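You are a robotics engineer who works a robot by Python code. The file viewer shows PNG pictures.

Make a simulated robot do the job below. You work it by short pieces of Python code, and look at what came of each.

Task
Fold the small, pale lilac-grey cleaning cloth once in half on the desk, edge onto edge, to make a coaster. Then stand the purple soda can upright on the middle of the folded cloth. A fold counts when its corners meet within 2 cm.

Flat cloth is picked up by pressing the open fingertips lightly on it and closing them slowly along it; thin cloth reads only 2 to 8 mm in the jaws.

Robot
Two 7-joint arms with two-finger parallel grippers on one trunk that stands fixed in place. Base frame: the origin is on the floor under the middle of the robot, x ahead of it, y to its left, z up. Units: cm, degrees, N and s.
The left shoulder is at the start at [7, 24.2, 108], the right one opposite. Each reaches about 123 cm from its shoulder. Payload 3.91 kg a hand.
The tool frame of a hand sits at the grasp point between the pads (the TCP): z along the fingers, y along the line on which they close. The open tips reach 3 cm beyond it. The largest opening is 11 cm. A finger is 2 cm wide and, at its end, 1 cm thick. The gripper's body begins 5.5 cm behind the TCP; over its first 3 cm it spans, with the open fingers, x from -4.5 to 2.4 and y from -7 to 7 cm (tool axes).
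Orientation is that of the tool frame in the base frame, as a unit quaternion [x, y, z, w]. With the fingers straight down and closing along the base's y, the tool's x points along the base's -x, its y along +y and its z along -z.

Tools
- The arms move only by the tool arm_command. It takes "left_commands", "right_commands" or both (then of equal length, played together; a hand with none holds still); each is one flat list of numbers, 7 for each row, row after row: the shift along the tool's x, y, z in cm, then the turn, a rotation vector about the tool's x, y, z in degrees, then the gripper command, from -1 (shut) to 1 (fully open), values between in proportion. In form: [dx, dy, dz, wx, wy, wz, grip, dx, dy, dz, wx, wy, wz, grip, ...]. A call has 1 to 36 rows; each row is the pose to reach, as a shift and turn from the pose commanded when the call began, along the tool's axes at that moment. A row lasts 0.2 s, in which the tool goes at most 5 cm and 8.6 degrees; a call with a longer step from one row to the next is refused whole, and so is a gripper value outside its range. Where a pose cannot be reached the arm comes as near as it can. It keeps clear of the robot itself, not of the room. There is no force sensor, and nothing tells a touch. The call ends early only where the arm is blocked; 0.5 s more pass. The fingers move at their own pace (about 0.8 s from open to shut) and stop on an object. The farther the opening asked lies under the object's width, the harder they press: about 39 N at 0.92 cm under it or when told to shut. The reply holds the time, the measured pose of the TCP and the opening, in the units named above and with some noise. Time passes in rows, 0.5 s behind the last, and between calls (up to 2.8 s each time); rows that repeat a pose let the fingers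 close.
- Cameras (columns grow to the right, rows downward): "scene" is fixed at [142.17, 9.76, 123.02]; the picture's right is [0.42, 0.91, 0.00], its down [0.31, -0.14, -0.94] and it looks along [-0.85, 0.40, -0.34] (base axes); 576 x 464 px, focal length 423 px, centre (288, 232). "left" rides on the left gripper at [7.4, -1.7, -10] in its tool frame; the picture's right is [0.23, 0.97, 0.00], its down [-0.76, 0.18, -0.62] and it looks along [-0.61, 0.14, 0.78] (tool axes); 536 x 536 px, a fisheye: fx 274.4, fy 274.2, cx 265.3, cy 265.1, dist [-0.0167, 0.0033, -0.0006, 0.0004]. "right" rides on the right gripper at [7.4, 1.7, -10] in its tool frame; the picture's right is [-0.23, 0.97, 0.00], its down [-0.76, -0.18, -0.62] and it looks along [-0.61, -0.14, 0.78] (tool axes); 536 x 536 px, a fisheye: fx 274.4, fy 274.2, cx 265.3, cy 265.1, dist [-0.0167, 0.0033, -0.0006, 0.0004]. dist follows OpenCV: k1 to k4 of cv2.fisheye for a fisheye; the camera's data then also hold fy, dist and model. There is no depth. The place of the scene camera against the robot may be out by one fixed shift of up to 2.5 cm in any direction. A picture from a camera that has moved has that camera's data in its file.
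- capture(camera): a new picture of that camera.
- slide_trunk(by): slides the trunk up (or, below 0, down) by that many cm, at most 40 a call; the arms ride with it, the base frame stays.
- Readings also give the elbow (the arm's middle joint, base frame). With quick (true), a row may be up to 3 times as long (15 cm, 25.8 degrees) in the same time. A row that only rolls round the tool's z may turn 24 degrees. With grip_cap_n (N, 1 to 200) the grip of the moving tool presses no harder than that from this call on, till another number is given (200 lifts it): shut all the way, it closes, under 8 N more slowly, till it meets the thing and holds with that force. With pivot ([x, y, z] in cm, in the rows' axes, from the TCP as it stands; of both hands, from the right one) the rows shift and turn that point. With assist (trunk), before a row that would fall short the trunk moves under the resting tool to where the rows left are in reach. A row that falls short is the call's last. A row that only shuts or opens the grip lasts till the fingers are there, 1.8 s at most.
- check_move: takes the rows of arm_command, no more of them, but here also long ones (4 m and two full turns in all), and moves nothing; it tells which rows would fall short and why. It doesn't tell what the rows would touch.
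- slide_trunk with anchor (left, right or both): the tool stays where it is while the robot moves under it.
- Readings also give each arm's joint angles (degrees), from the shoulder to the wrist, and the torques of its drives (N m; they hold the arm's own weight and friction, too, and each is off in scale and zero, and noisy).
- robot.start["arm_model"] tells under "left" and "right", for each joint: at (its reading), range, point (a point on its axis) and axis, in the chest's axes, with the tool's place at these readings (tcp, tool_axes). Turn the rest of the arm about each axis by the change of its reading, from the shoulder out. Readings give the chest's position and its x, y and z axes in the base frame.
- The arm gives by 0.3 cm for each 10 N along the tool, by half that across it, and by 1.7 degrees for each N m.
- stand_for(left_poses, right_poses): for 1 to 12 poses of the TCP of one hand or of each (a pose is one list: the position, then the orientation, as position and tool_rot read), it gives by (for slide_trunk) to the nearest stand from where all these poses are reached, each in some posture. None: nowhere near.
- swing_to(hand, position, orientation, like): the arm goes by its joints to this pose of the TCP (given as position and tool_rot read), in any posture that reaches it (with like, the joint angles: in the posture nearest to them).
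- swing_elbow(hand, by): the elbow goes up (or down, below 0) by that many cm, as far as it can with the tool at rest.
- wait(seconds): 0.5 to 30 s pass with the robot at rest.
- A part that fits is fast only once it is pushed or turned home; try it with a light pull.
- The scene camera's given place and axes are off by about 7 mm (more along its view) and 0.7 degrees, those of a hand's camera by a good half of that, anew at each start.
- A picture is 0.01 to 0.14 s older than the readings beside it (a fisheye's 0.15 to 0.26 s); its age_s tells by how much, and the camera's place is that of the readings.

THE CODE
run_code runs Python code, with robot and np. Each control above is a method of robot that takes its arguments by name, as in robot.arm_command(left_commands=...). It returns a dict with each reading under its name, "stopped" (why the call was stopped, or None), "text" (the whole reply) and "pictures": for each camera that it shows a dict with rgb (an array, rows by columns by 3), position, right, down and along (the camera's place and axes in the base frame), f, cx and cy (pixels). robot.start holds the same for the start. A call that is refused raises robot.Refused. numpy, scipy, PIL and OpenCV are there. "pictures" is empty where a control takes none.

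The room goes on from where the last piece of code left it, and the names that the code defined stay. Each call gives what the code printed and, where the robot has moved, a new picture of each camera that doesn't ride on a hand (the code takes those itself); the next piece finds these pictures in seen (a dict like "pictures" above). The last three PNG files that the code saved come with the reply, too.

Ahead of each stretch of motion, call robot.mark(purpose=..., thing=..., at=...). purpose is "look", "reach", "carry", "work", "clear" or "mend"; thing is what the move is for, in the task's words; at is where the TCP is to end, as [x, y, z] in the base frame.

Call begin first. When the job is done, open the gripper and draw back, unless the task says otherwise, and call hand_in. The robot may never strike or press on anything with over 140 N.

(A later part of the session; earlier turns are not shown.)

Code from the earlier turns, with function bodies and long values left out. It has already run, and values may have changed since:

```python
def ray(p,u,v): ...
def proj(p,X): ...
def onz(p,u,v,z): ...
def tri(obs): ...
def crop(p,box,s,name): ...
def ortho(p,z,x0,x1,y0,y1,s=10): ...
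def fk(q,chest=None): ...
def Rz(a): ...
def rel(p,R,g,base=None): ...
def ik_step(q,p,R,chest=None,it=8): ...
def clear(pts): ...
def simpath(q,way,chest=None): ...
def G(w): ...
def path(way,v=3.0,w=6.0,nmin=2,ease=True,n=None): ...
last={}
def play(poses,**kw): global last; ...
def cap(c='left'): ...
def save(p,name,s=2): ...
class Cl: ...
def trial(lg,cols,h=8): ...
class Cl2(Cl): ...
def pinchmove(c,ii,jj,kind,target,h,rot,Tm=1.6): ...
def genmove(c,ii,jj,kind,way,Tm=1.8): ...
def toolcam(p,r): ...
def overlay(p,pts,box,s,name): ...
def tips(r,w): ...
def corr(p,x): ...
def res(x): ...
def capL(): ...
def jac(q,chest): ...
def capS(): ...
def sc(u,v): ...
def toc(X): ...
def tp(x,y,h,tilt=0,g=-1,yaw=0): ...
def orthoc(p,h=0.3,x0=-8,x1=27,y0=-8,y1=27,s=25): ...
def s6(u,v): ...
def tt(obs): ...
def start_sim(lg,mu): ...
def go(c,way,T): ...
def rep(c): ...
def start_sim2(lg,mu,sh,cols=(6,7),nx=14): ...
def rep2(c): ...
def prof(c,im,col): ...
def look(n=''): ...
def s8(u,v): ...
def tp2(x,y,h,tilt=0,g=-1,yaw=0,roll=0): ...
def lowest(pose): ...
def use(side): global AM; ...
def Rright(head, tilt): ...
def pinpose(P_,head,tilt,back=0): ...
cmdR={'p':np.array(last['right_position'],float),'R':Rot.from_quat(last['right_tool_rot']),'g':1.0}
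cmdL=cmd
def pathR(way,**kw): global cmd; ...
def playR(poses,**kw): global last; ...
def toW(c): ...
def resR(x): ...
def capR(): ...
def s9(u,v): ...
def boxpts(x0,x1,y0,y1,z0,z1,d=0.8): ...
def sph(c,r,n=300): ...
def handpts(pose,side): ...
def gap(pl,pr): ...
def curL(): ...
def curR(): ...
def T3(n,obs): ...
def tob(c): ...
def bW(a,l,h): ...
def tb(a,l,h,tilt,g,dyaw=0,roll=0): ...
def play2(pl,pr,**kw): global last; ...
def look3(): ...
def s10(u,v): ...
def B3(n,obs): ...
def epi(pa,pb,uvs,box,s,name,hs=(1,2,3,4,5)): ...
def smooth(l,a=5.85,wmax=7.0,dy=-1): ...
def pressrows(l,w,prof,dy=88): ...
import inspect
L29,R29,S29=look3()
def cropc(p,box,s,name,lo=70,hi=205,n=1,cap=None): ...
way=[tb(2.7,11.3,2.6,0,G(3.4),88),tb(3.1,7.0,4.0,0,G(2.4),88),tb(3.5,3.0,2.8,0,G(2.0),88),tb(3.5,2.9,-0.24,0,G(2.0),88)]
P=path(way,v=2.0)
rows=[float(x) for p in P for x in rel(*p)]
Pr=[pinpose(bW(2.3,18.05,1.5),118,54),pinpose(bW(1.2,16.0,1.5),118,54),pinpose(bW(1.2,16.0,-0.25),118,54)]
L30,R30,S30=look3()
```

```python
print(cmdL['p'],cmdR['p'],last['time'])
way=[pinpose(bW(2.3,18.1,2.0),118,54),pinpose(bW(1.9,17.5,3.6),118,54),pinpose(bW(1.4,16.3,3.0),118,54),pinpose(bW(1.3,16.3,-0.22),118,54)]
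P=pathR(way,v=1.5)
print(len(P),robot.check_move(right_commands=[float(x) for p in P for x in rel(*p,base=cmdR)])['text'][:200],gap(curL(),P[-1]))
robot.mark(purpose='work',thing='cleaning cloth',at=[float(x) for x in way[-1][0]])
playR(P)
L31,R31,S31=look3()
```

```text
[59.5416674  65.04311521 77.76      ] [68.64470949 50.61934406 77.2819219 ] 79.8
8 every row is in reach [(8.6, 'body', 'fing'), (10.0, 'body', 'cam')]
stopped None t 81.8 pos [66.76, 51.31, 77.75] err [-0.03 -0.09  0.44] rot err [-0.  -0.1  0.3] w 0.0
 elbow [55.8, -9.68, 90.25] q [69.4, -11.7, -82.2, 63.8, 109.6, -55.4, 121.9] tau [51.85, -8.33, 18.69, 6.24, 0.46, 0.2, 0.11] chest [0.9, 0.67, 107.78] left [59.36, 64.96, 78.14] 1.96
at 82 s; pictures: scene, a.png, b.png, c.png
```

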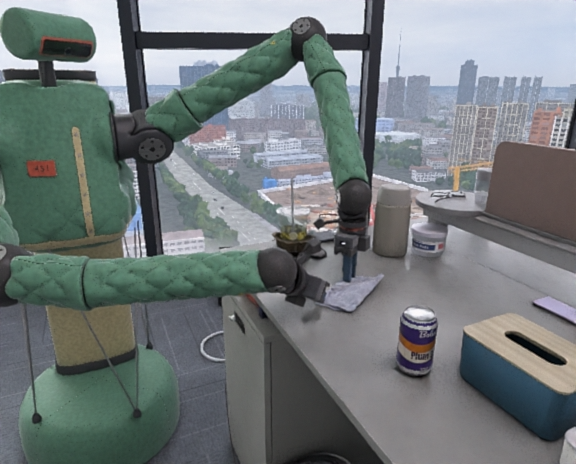

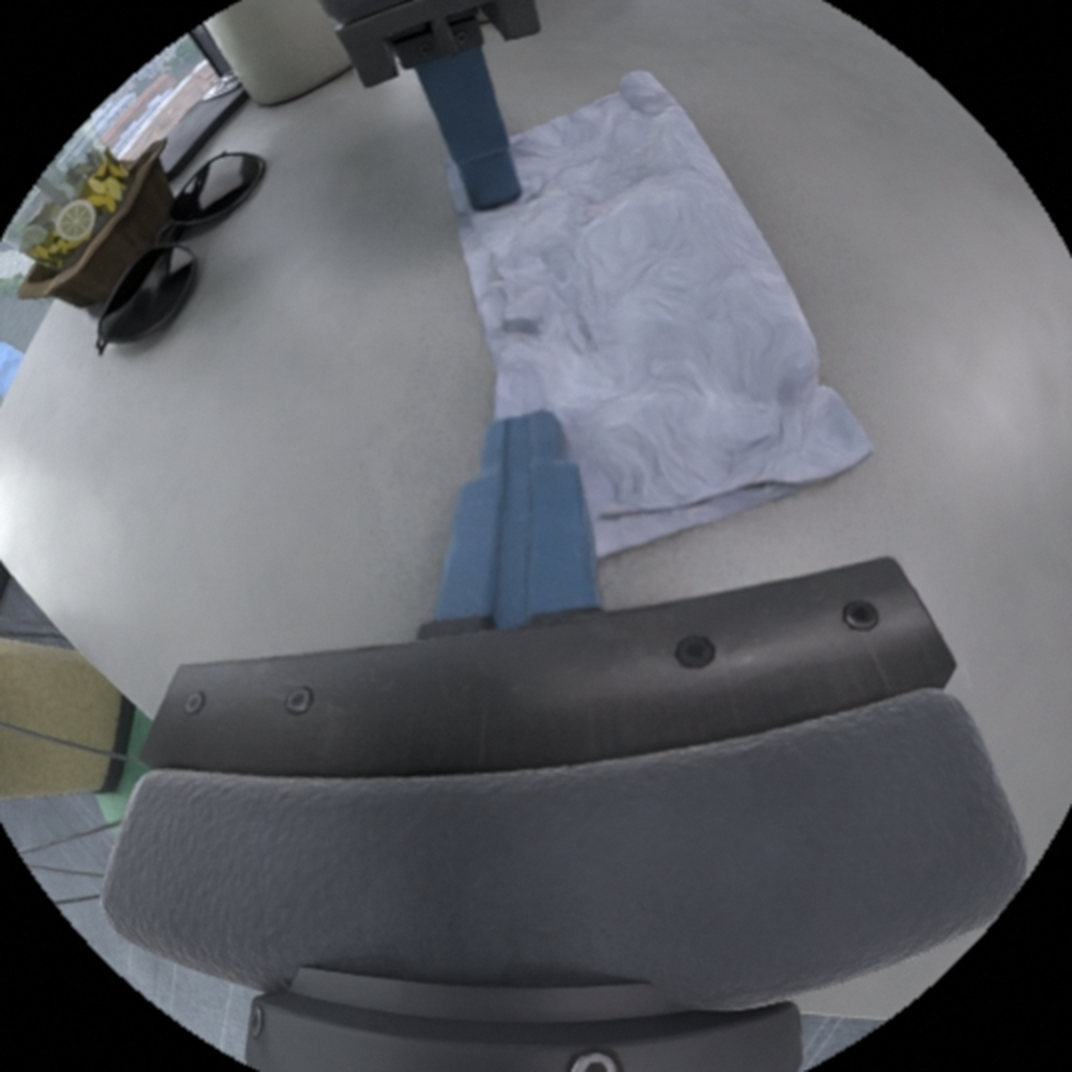

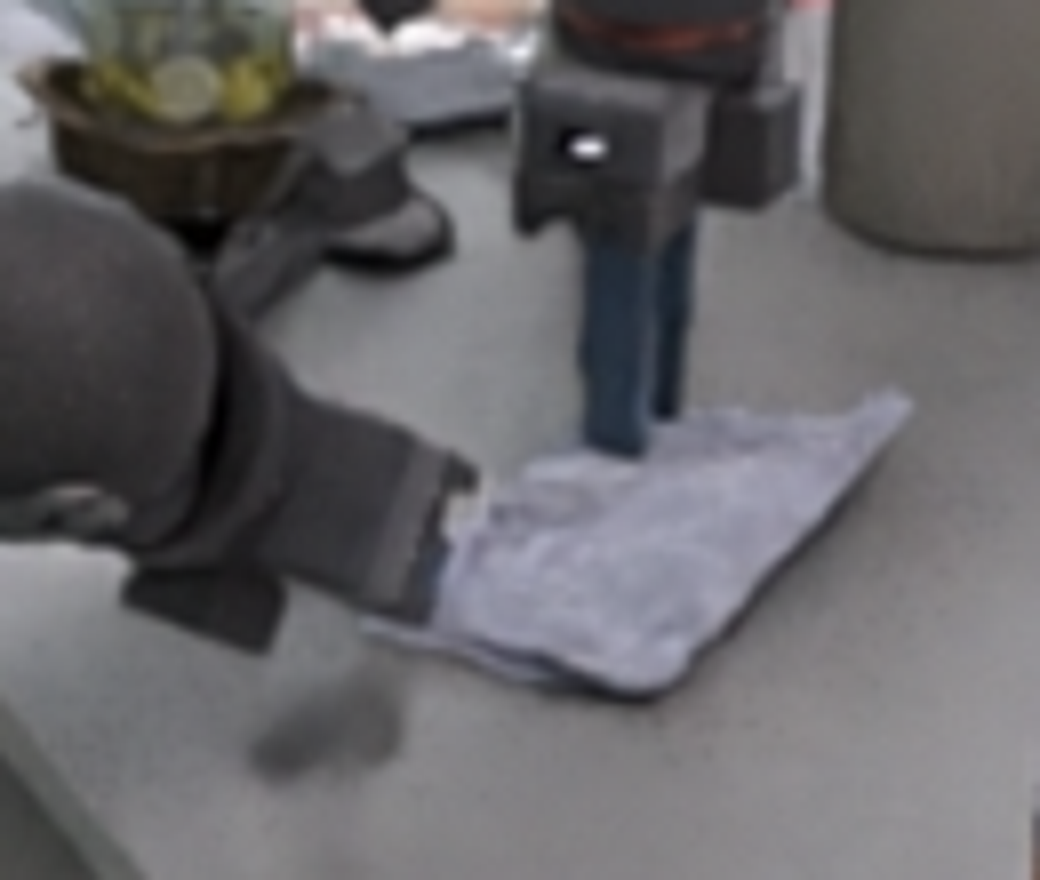

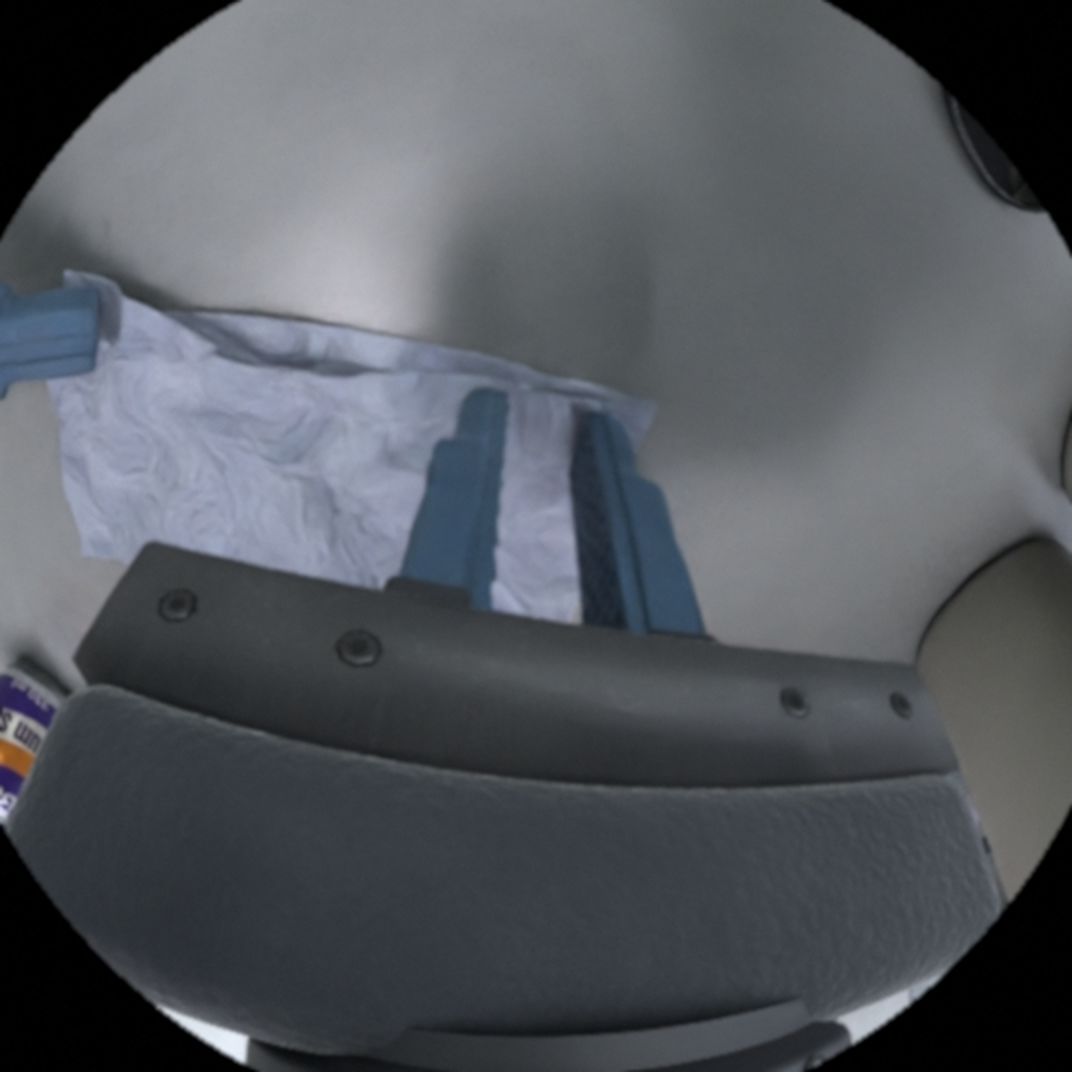

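```python
way=[pinpose(bW(2.25,18.1,-0.22),118,54)]
P=pathR(way,n=6)
robot.mark(purpose='work',thing='cleaning cloth',at=[float(x) for x in way[-1][0]])
playR(P)
L32,R32,S32=look3()
```

```text
stopped None t 83.4 pos [68.43, 50.57, 77.67] err [-0.21  0.02  0.36] rot err [ 0.2 -0.   0.1] w 0.0
 elbow [55.71, -9.81, 89.73] q [69.3, -11.6, -81.1, 62.0, 110.2, -56.9, 119.9] tau [50.64, -7.08, 17.78, 7.75, 0.51, 0.01, 0.05] chest [0.85, 0.6, 107.69] left [59.41, 64.98, 78.19] 1.97
at 83 s; pictures: scene, a.png, b.png, c.png
```

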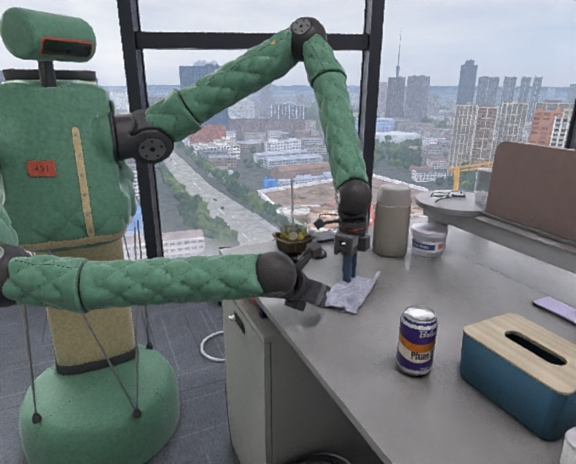

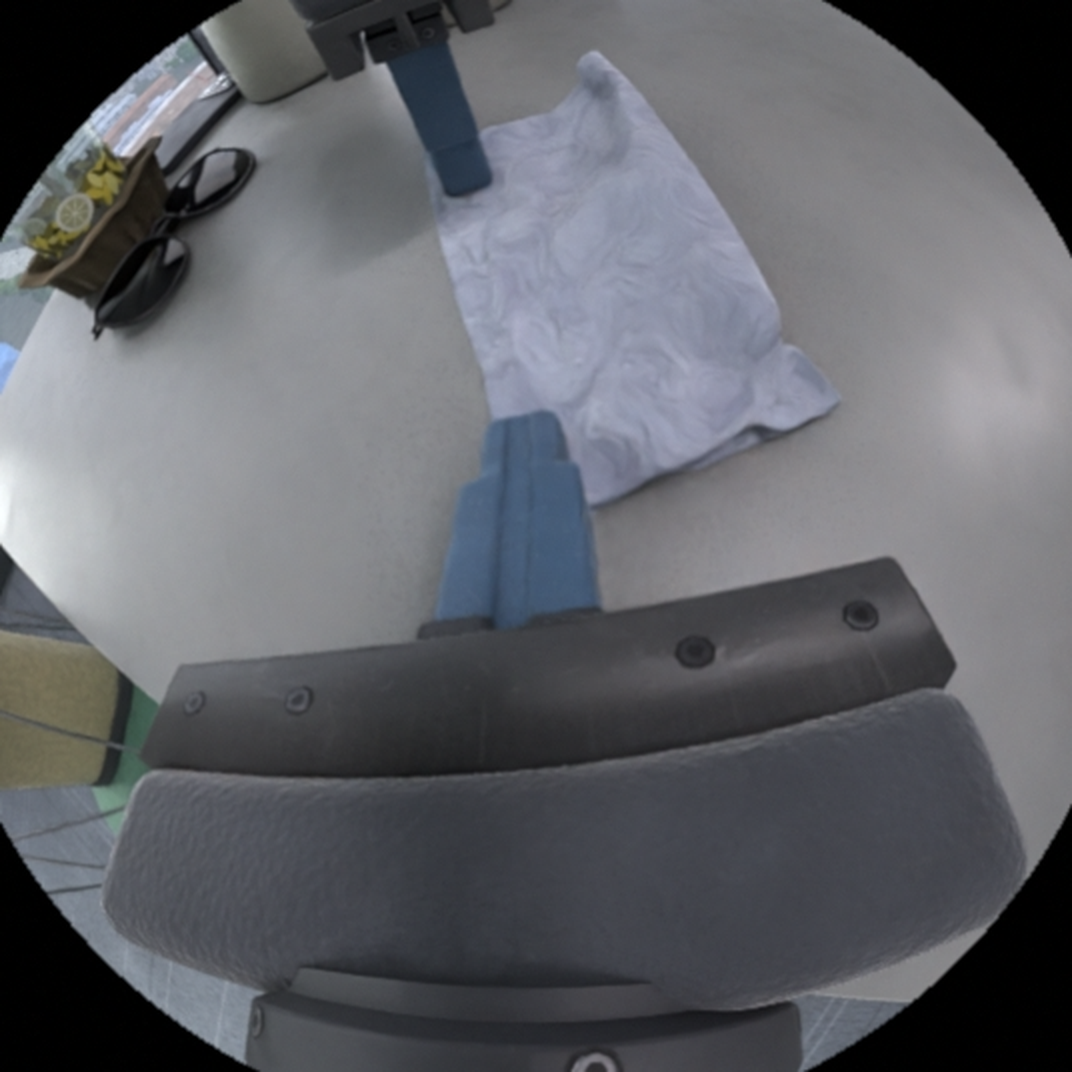

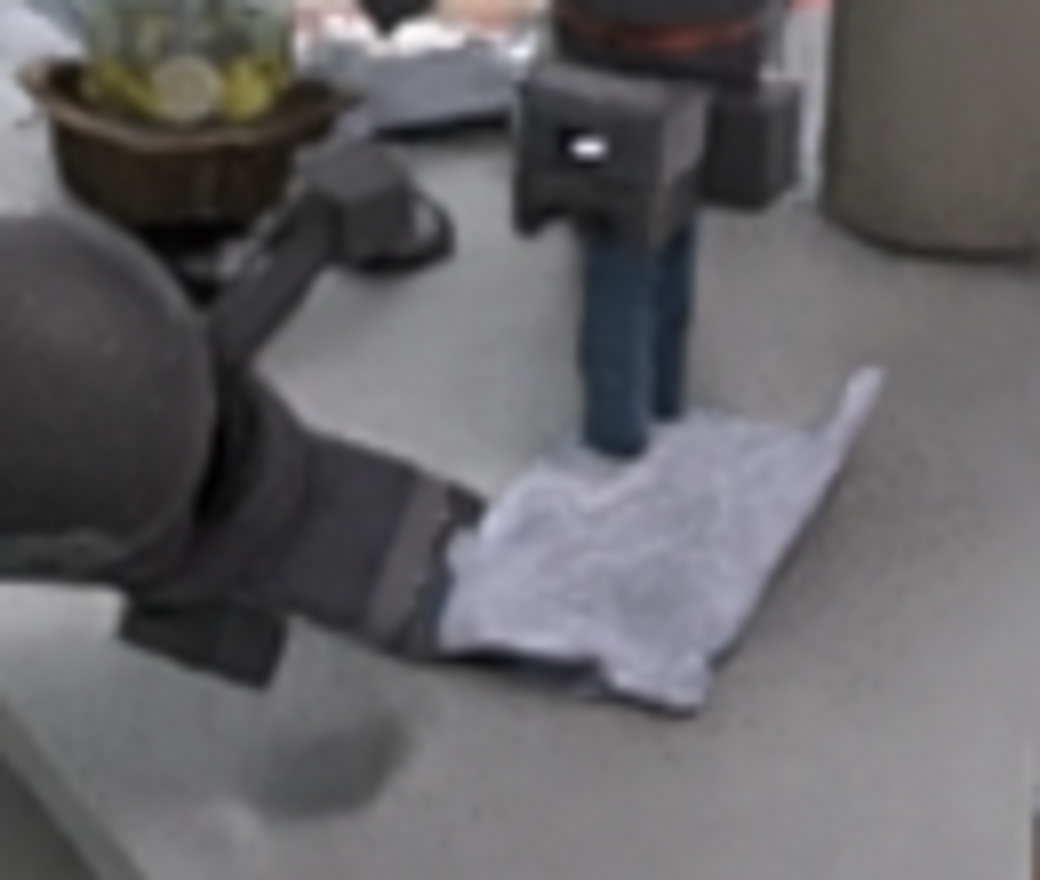

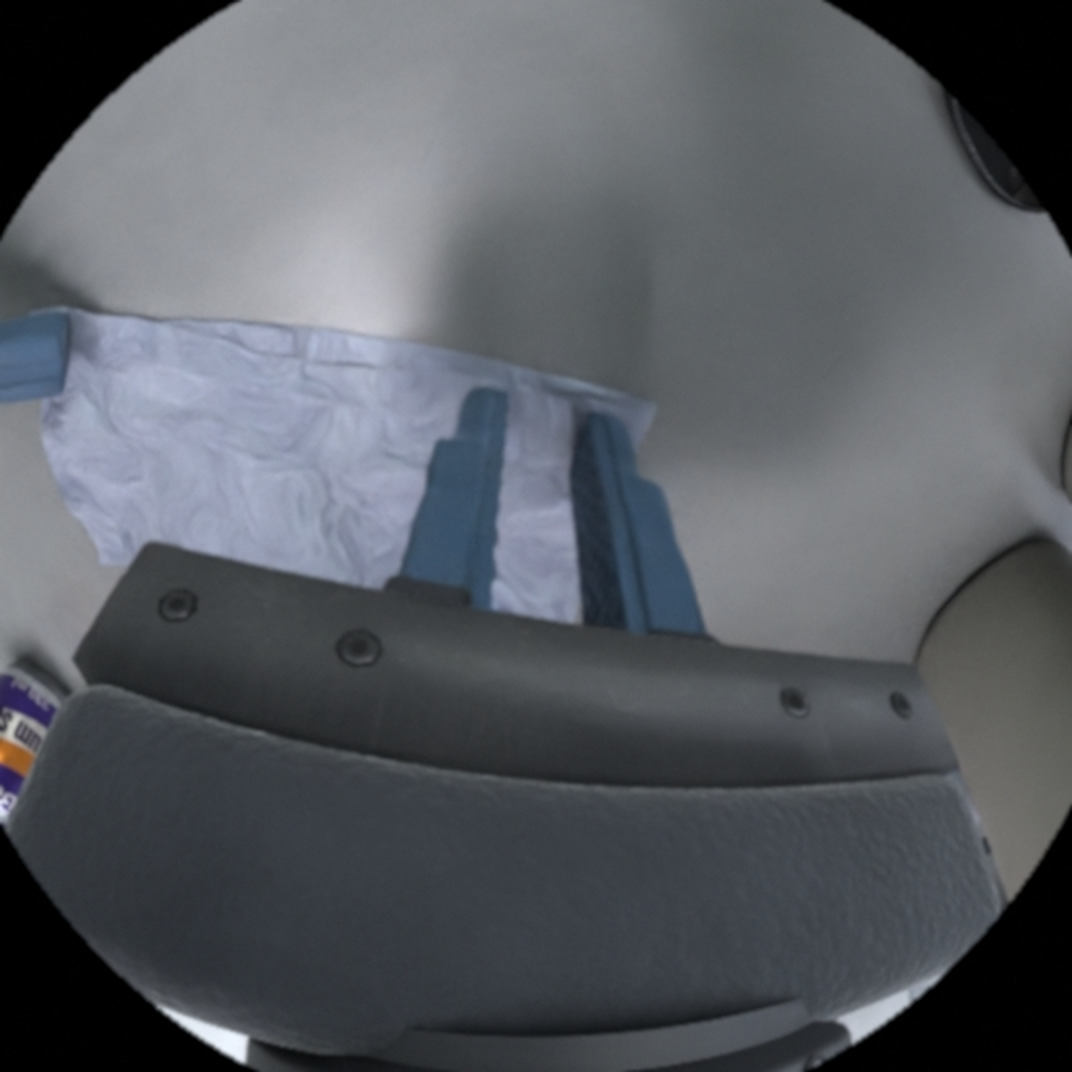

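```python
cropc(L32,(0,120,350,310),4,'a.png',70,210,3,capL)
cropc(R32,(190,10,440,270),4,'b.png',70,210,3,capR)
cropc(S32,(310,255,395,325),12,'c.png',50,210,3,capS)
B3('hAB',[(R32,296,26),(S32,*s10(872,372))])
B3('hDC',[(R32,420,201),(S32,*s10(700,705)),(L32,50,281)])
for n,uv in dict(C=(16,155.5),A=(328,201),B=(316,207)).items(): print(n,[tob(toc(onz(L32,*uv,75+h))).tolist() for h in (0.1,0.3,0.6)])
```

```text
hAB [10.38  1.11  3.23] [0.06 0.06]
hDC [11.17 18.95  0.65] [0.1  0.08 0.06]
C [[1.12, 19.76, 0.1], [1.04, 19.53, 0.3], [0.94, 19.17, 0.6]]
A [[1.79, 0.24, 0.1], [1.72, 0.3, 0.3], [1.6, 0.41, 0.6]]
B [[2.28, 0.75, 0.1], [2.19, 0.81, 0.3], [2.06, 0.9, 0.6]]
at 83 s; pictures: a.png, b.png, c.png
```

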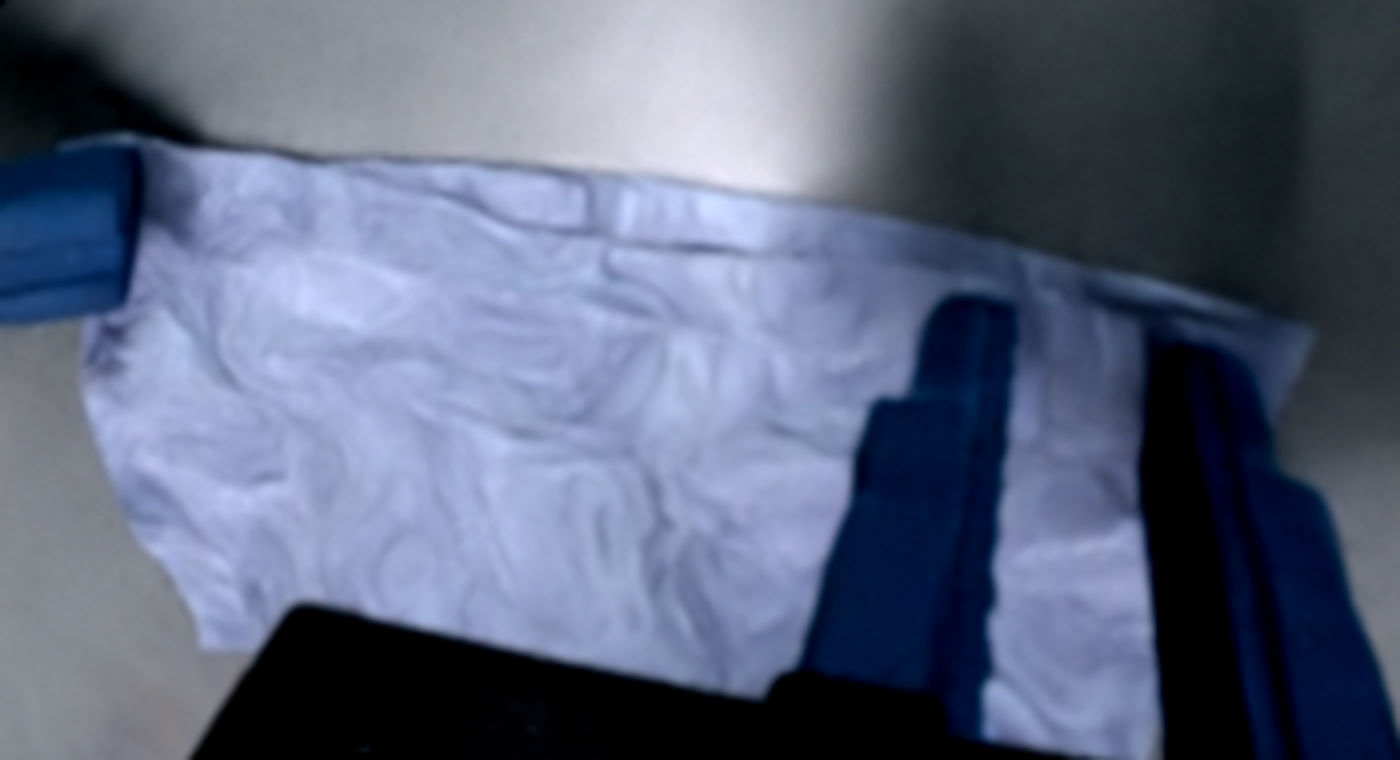

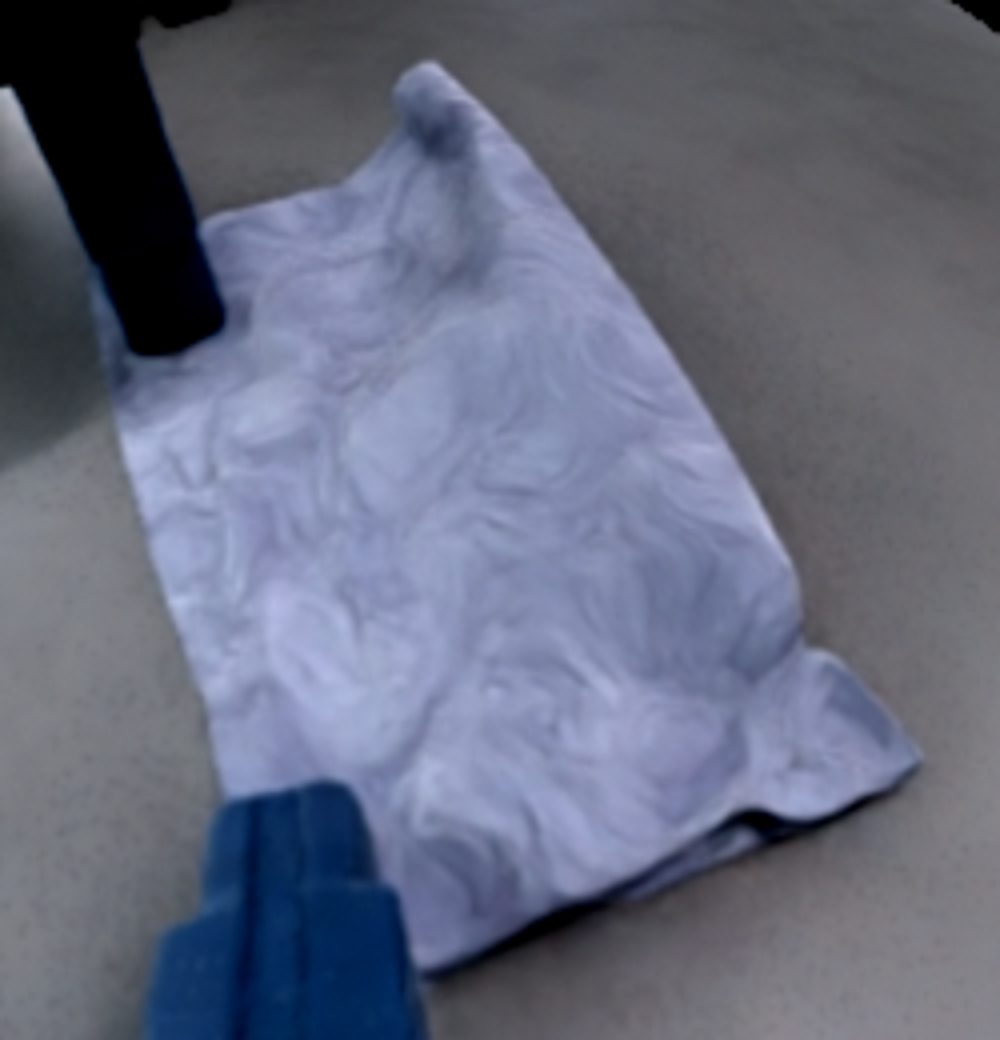

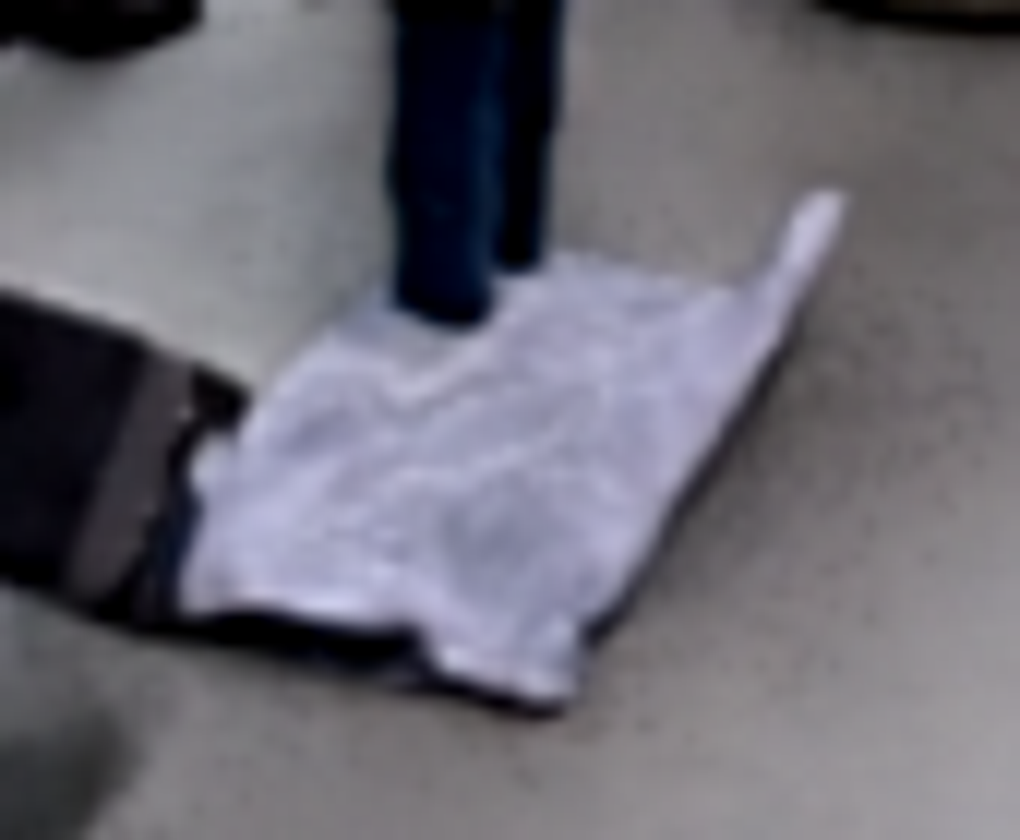

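```python
robot.mark(purpose='work',thing='cleaning cloth',at=[float(x) for x in cmdR['p']])
last=robot.wait(seconds=6)
L33,R33,S33=capL(),capR(),capS()
cropc(L33,(0,120,350,310),4,'a.png',70,210,3,capL)
cropc(R33,(190,10,440,270),4,'b.png',70,210,3,capR)
cropc(S33,(310,255,395,325),12,'c.png',50,210,3,capS)
```

```text
at 89 s; pictures: scene, a.png, b.png, c.png
```

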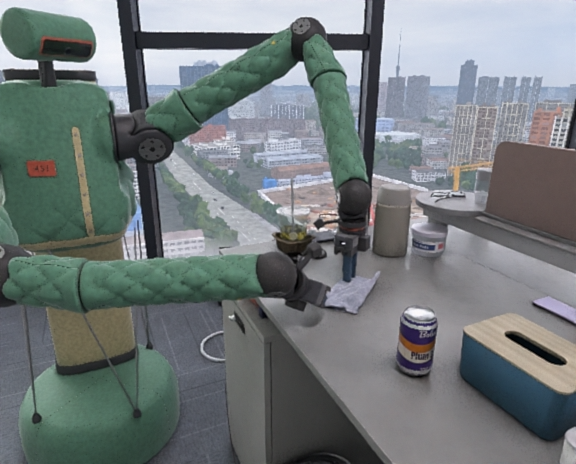

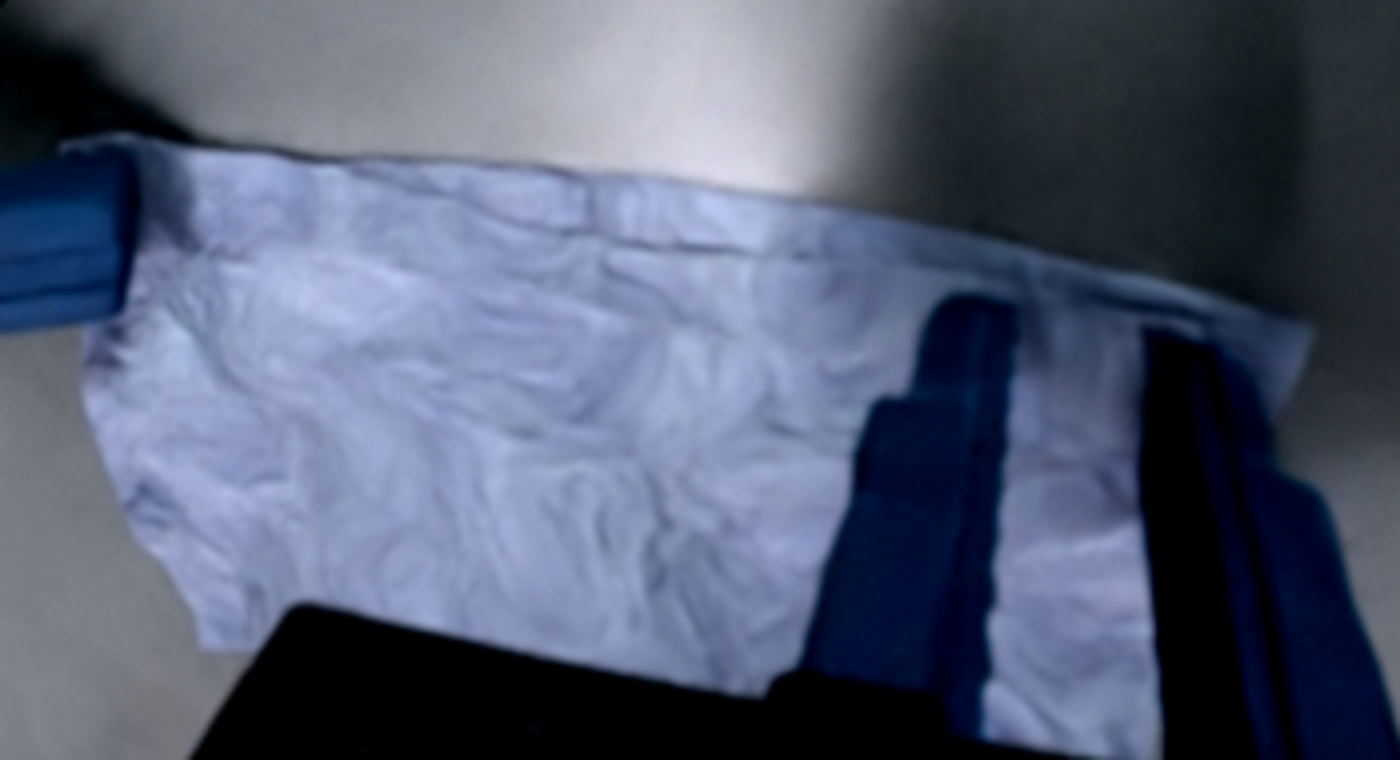

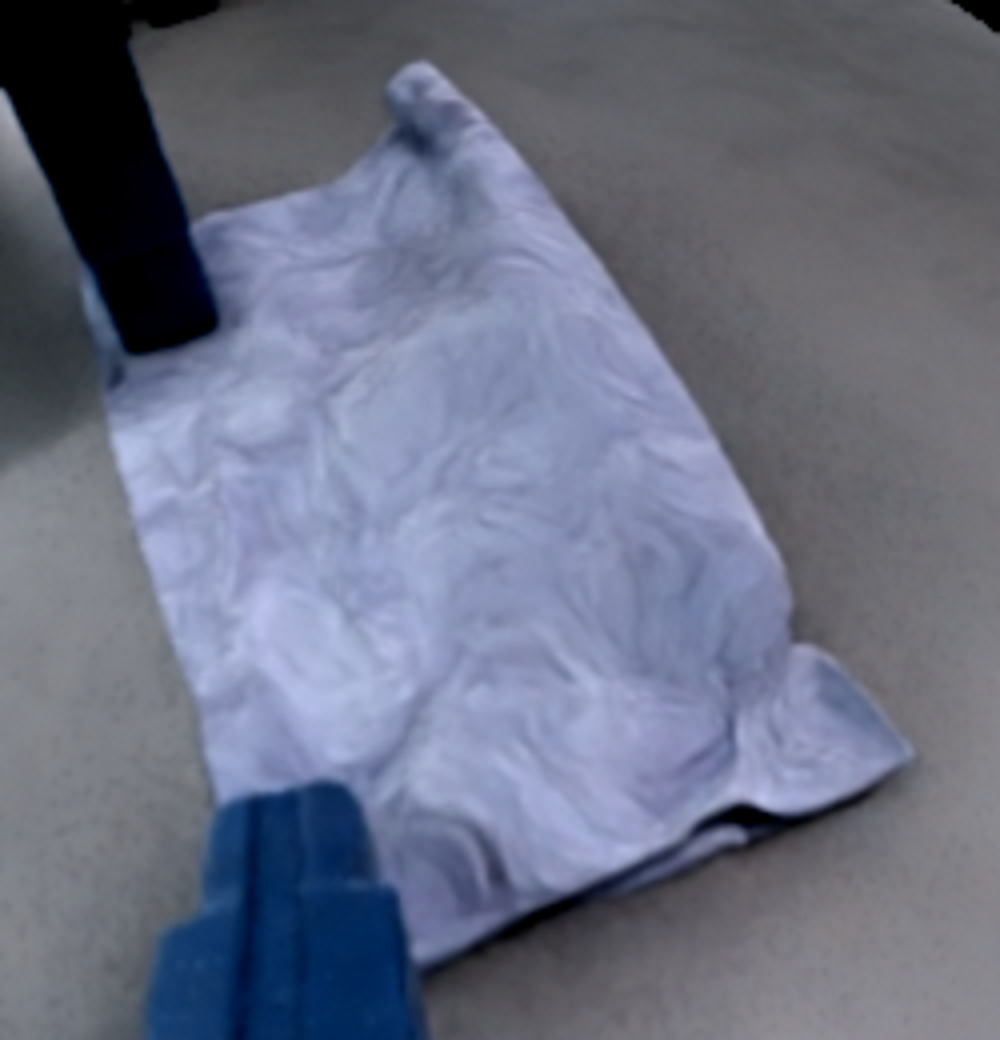

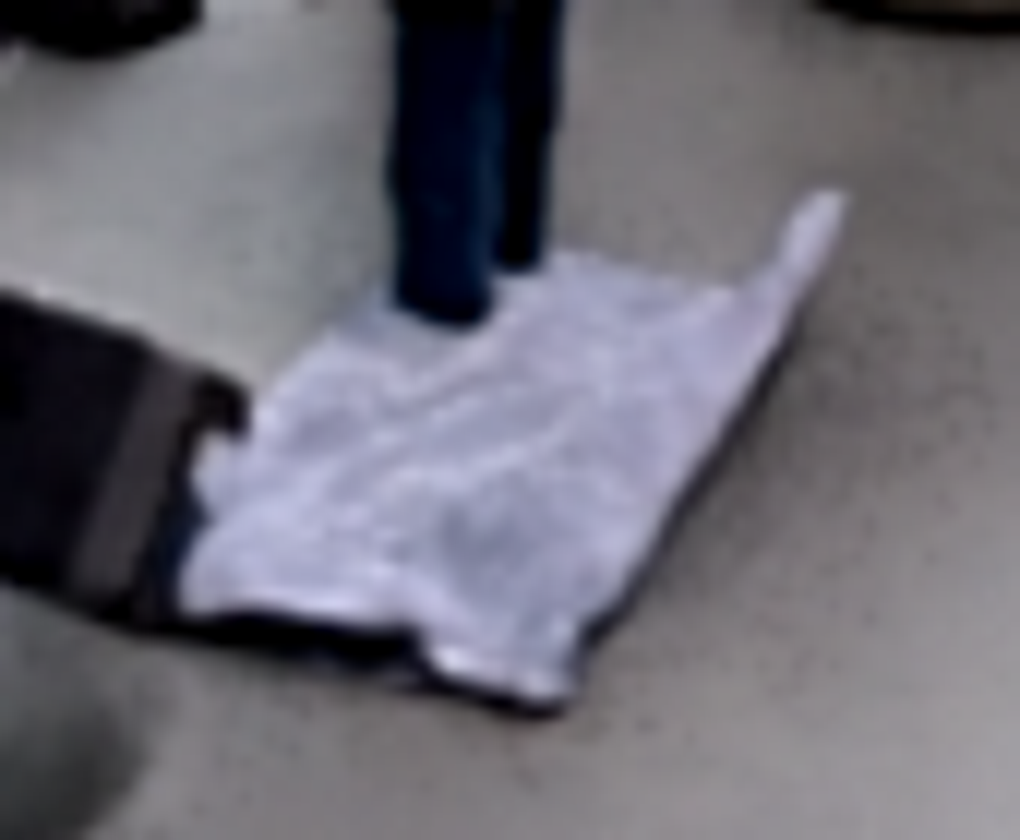

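```python
use('left')
way=[tb(3.5,2.9,2.5,0,G(2.0),88),tb(6.0,3.0,5.6,0,G(3.0),88),tb(9.3,3.4,6.2,0,G(3.6),88)]
P=path(way,v=2.0)
print(len(P),robot.check_move(left_commands=[float(x) for p in P for x in rel(*p)])['text'][:200])
robot.mark(purpose='work',thing='cleaning cloth',at=[float(x) for x in tb(10.2,3.4,-0.2,0,0,88)[0]])
play(P)
L34,R34,S34=look3()
```

```text
7 every row is in reach
stopped None t 91.7 pos [64.29, 68.12, 84.37] err [-0.17 -0.04  0.17] rot err [0.  0.  0.1] w 3.57
 elbow [24.35, 67.48, 135.63] q [-25.5, 127.7, -10.5, 102.3, 123.4, -48.5, 40.3] tau [25.29, 37.12, 13.83, -6.18, -0.03, 0.31, 0.01] chest [0.84, 0.74, 107.79]
at 92 s; pictures: scene, a.png, b.png, c.png
```

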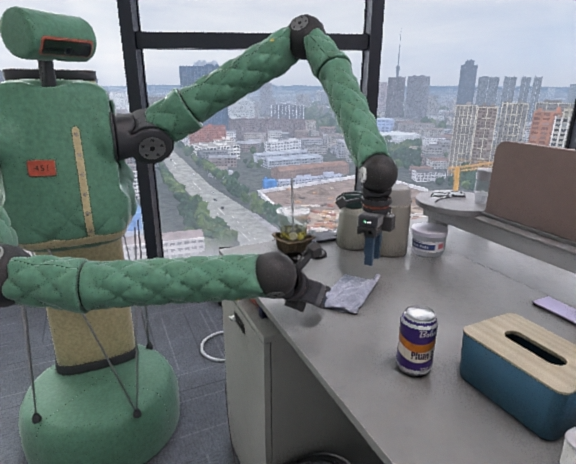

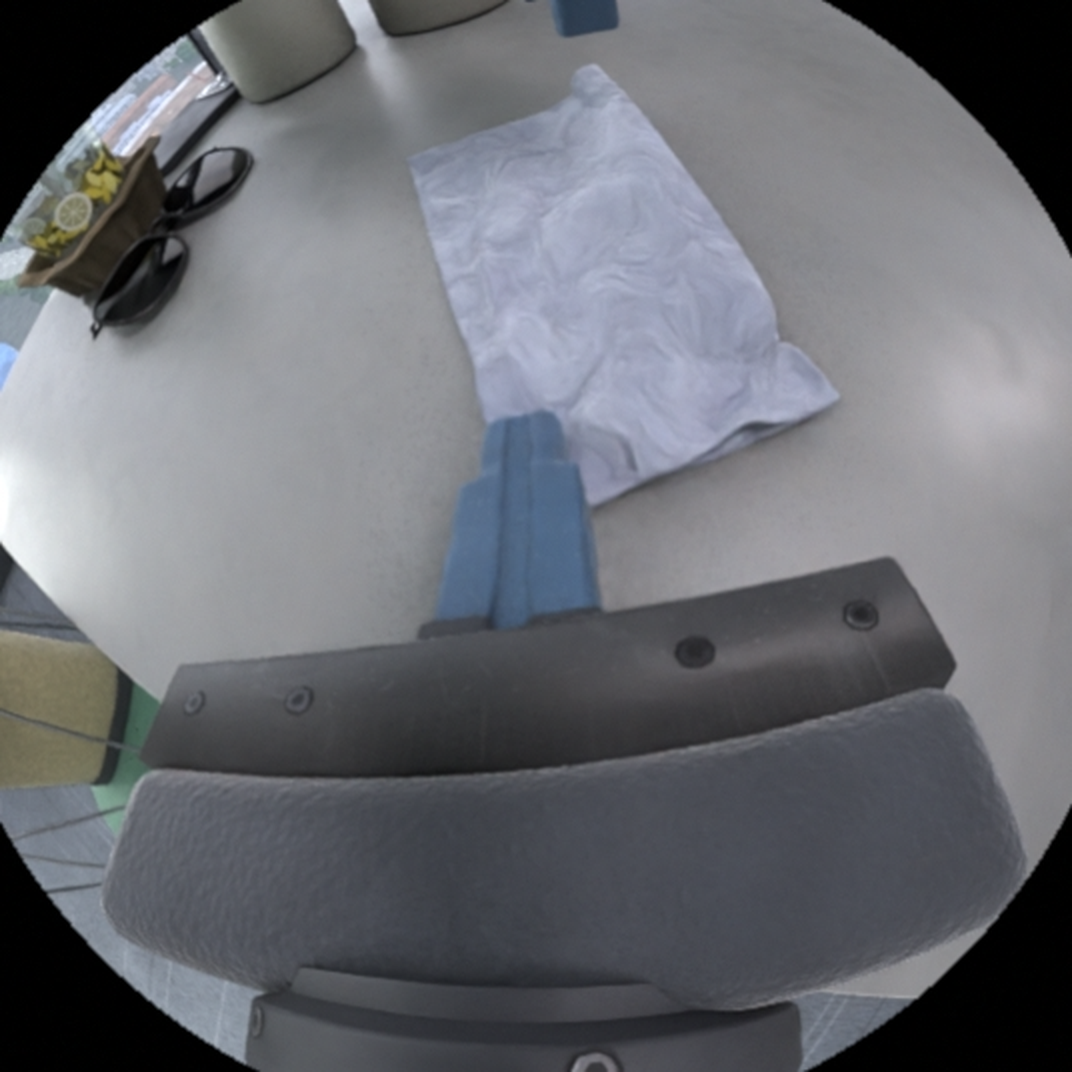

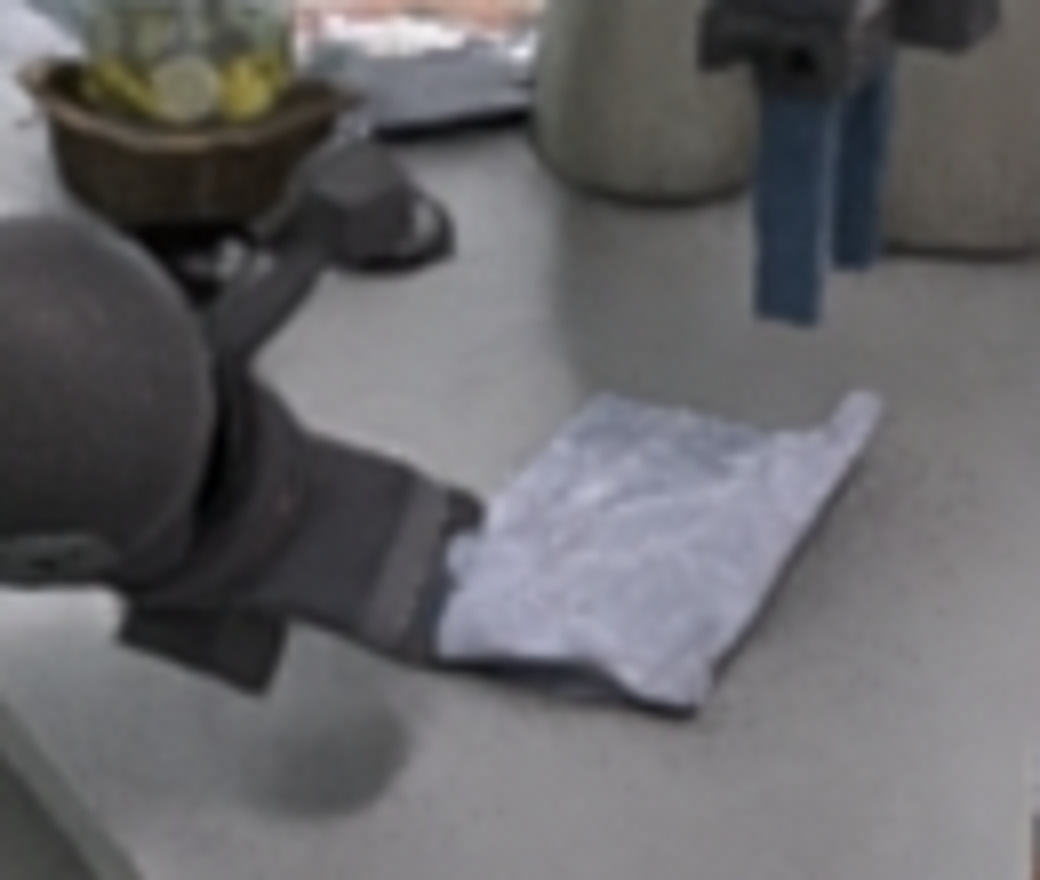

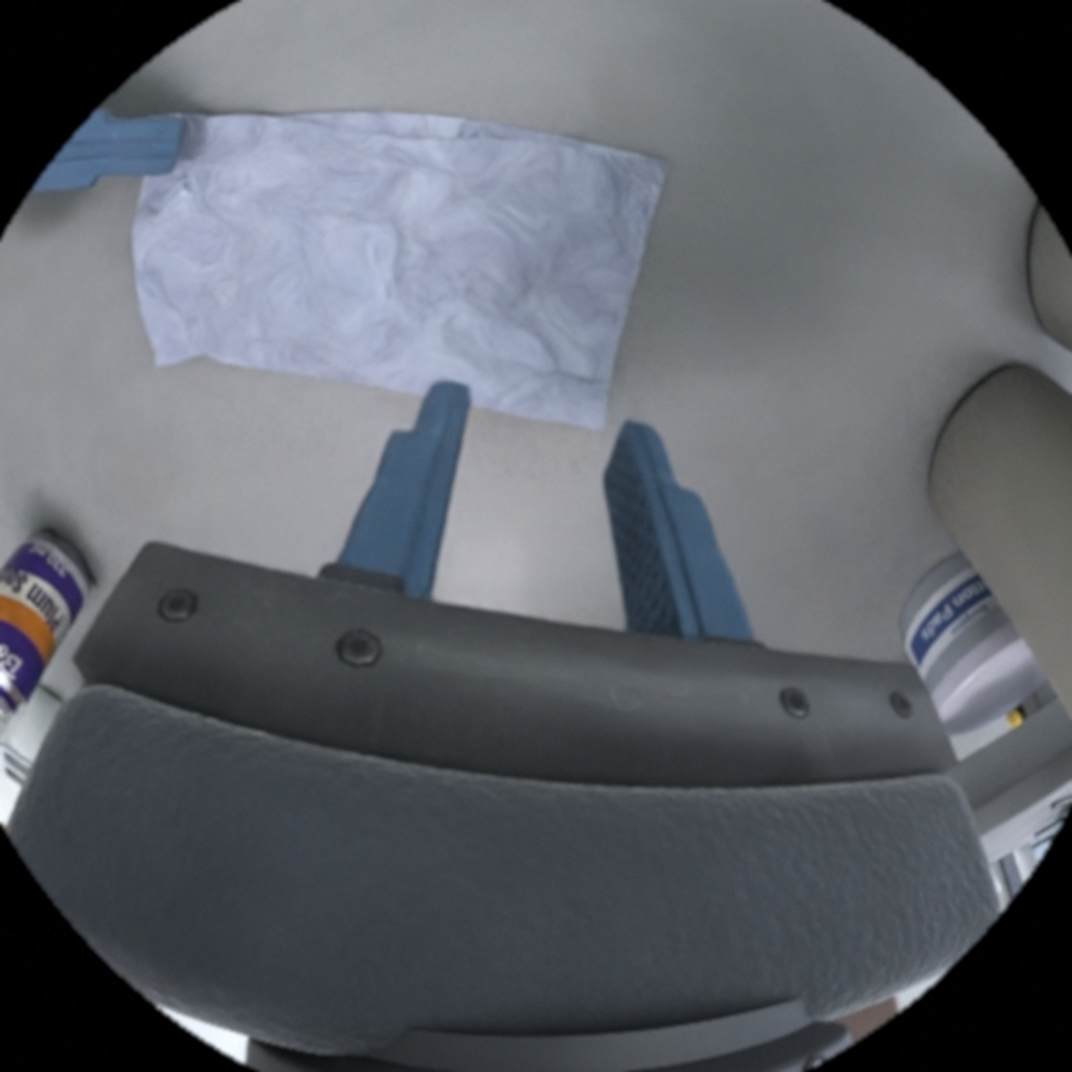

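```python
cropc(L34,(50,35,350,235),4,'a.png',70,210,3,capL)
cropc(L34,(270,55,350,115),12,'b.png',70,210,5,capL)
cropc(R34,(190,20,330,120),8,'c.png',70,210,5,capR)
B3('hAB',[(R34,296,32),(S34,*s10(872,397)),(L34,301,214)])
B3('hDC',[(R34,420,199),(S34,*s10(700,705)),(L34,78,182)])
B3('AB',[(R34,203.5,78),(S34,*s10(600,395)),(L34,333,80)])
```

```text
hAB [10.49  0.95  2.39] [0.09 0.17 0.1 ]
hDC [11.22 19.14  0.84] [0.13 0.09 0.04]
AB [1.2  0.77 0.28] [0.13 0.13 0.11]
at 92 s; pictures: a.png, b.png, c.png
```

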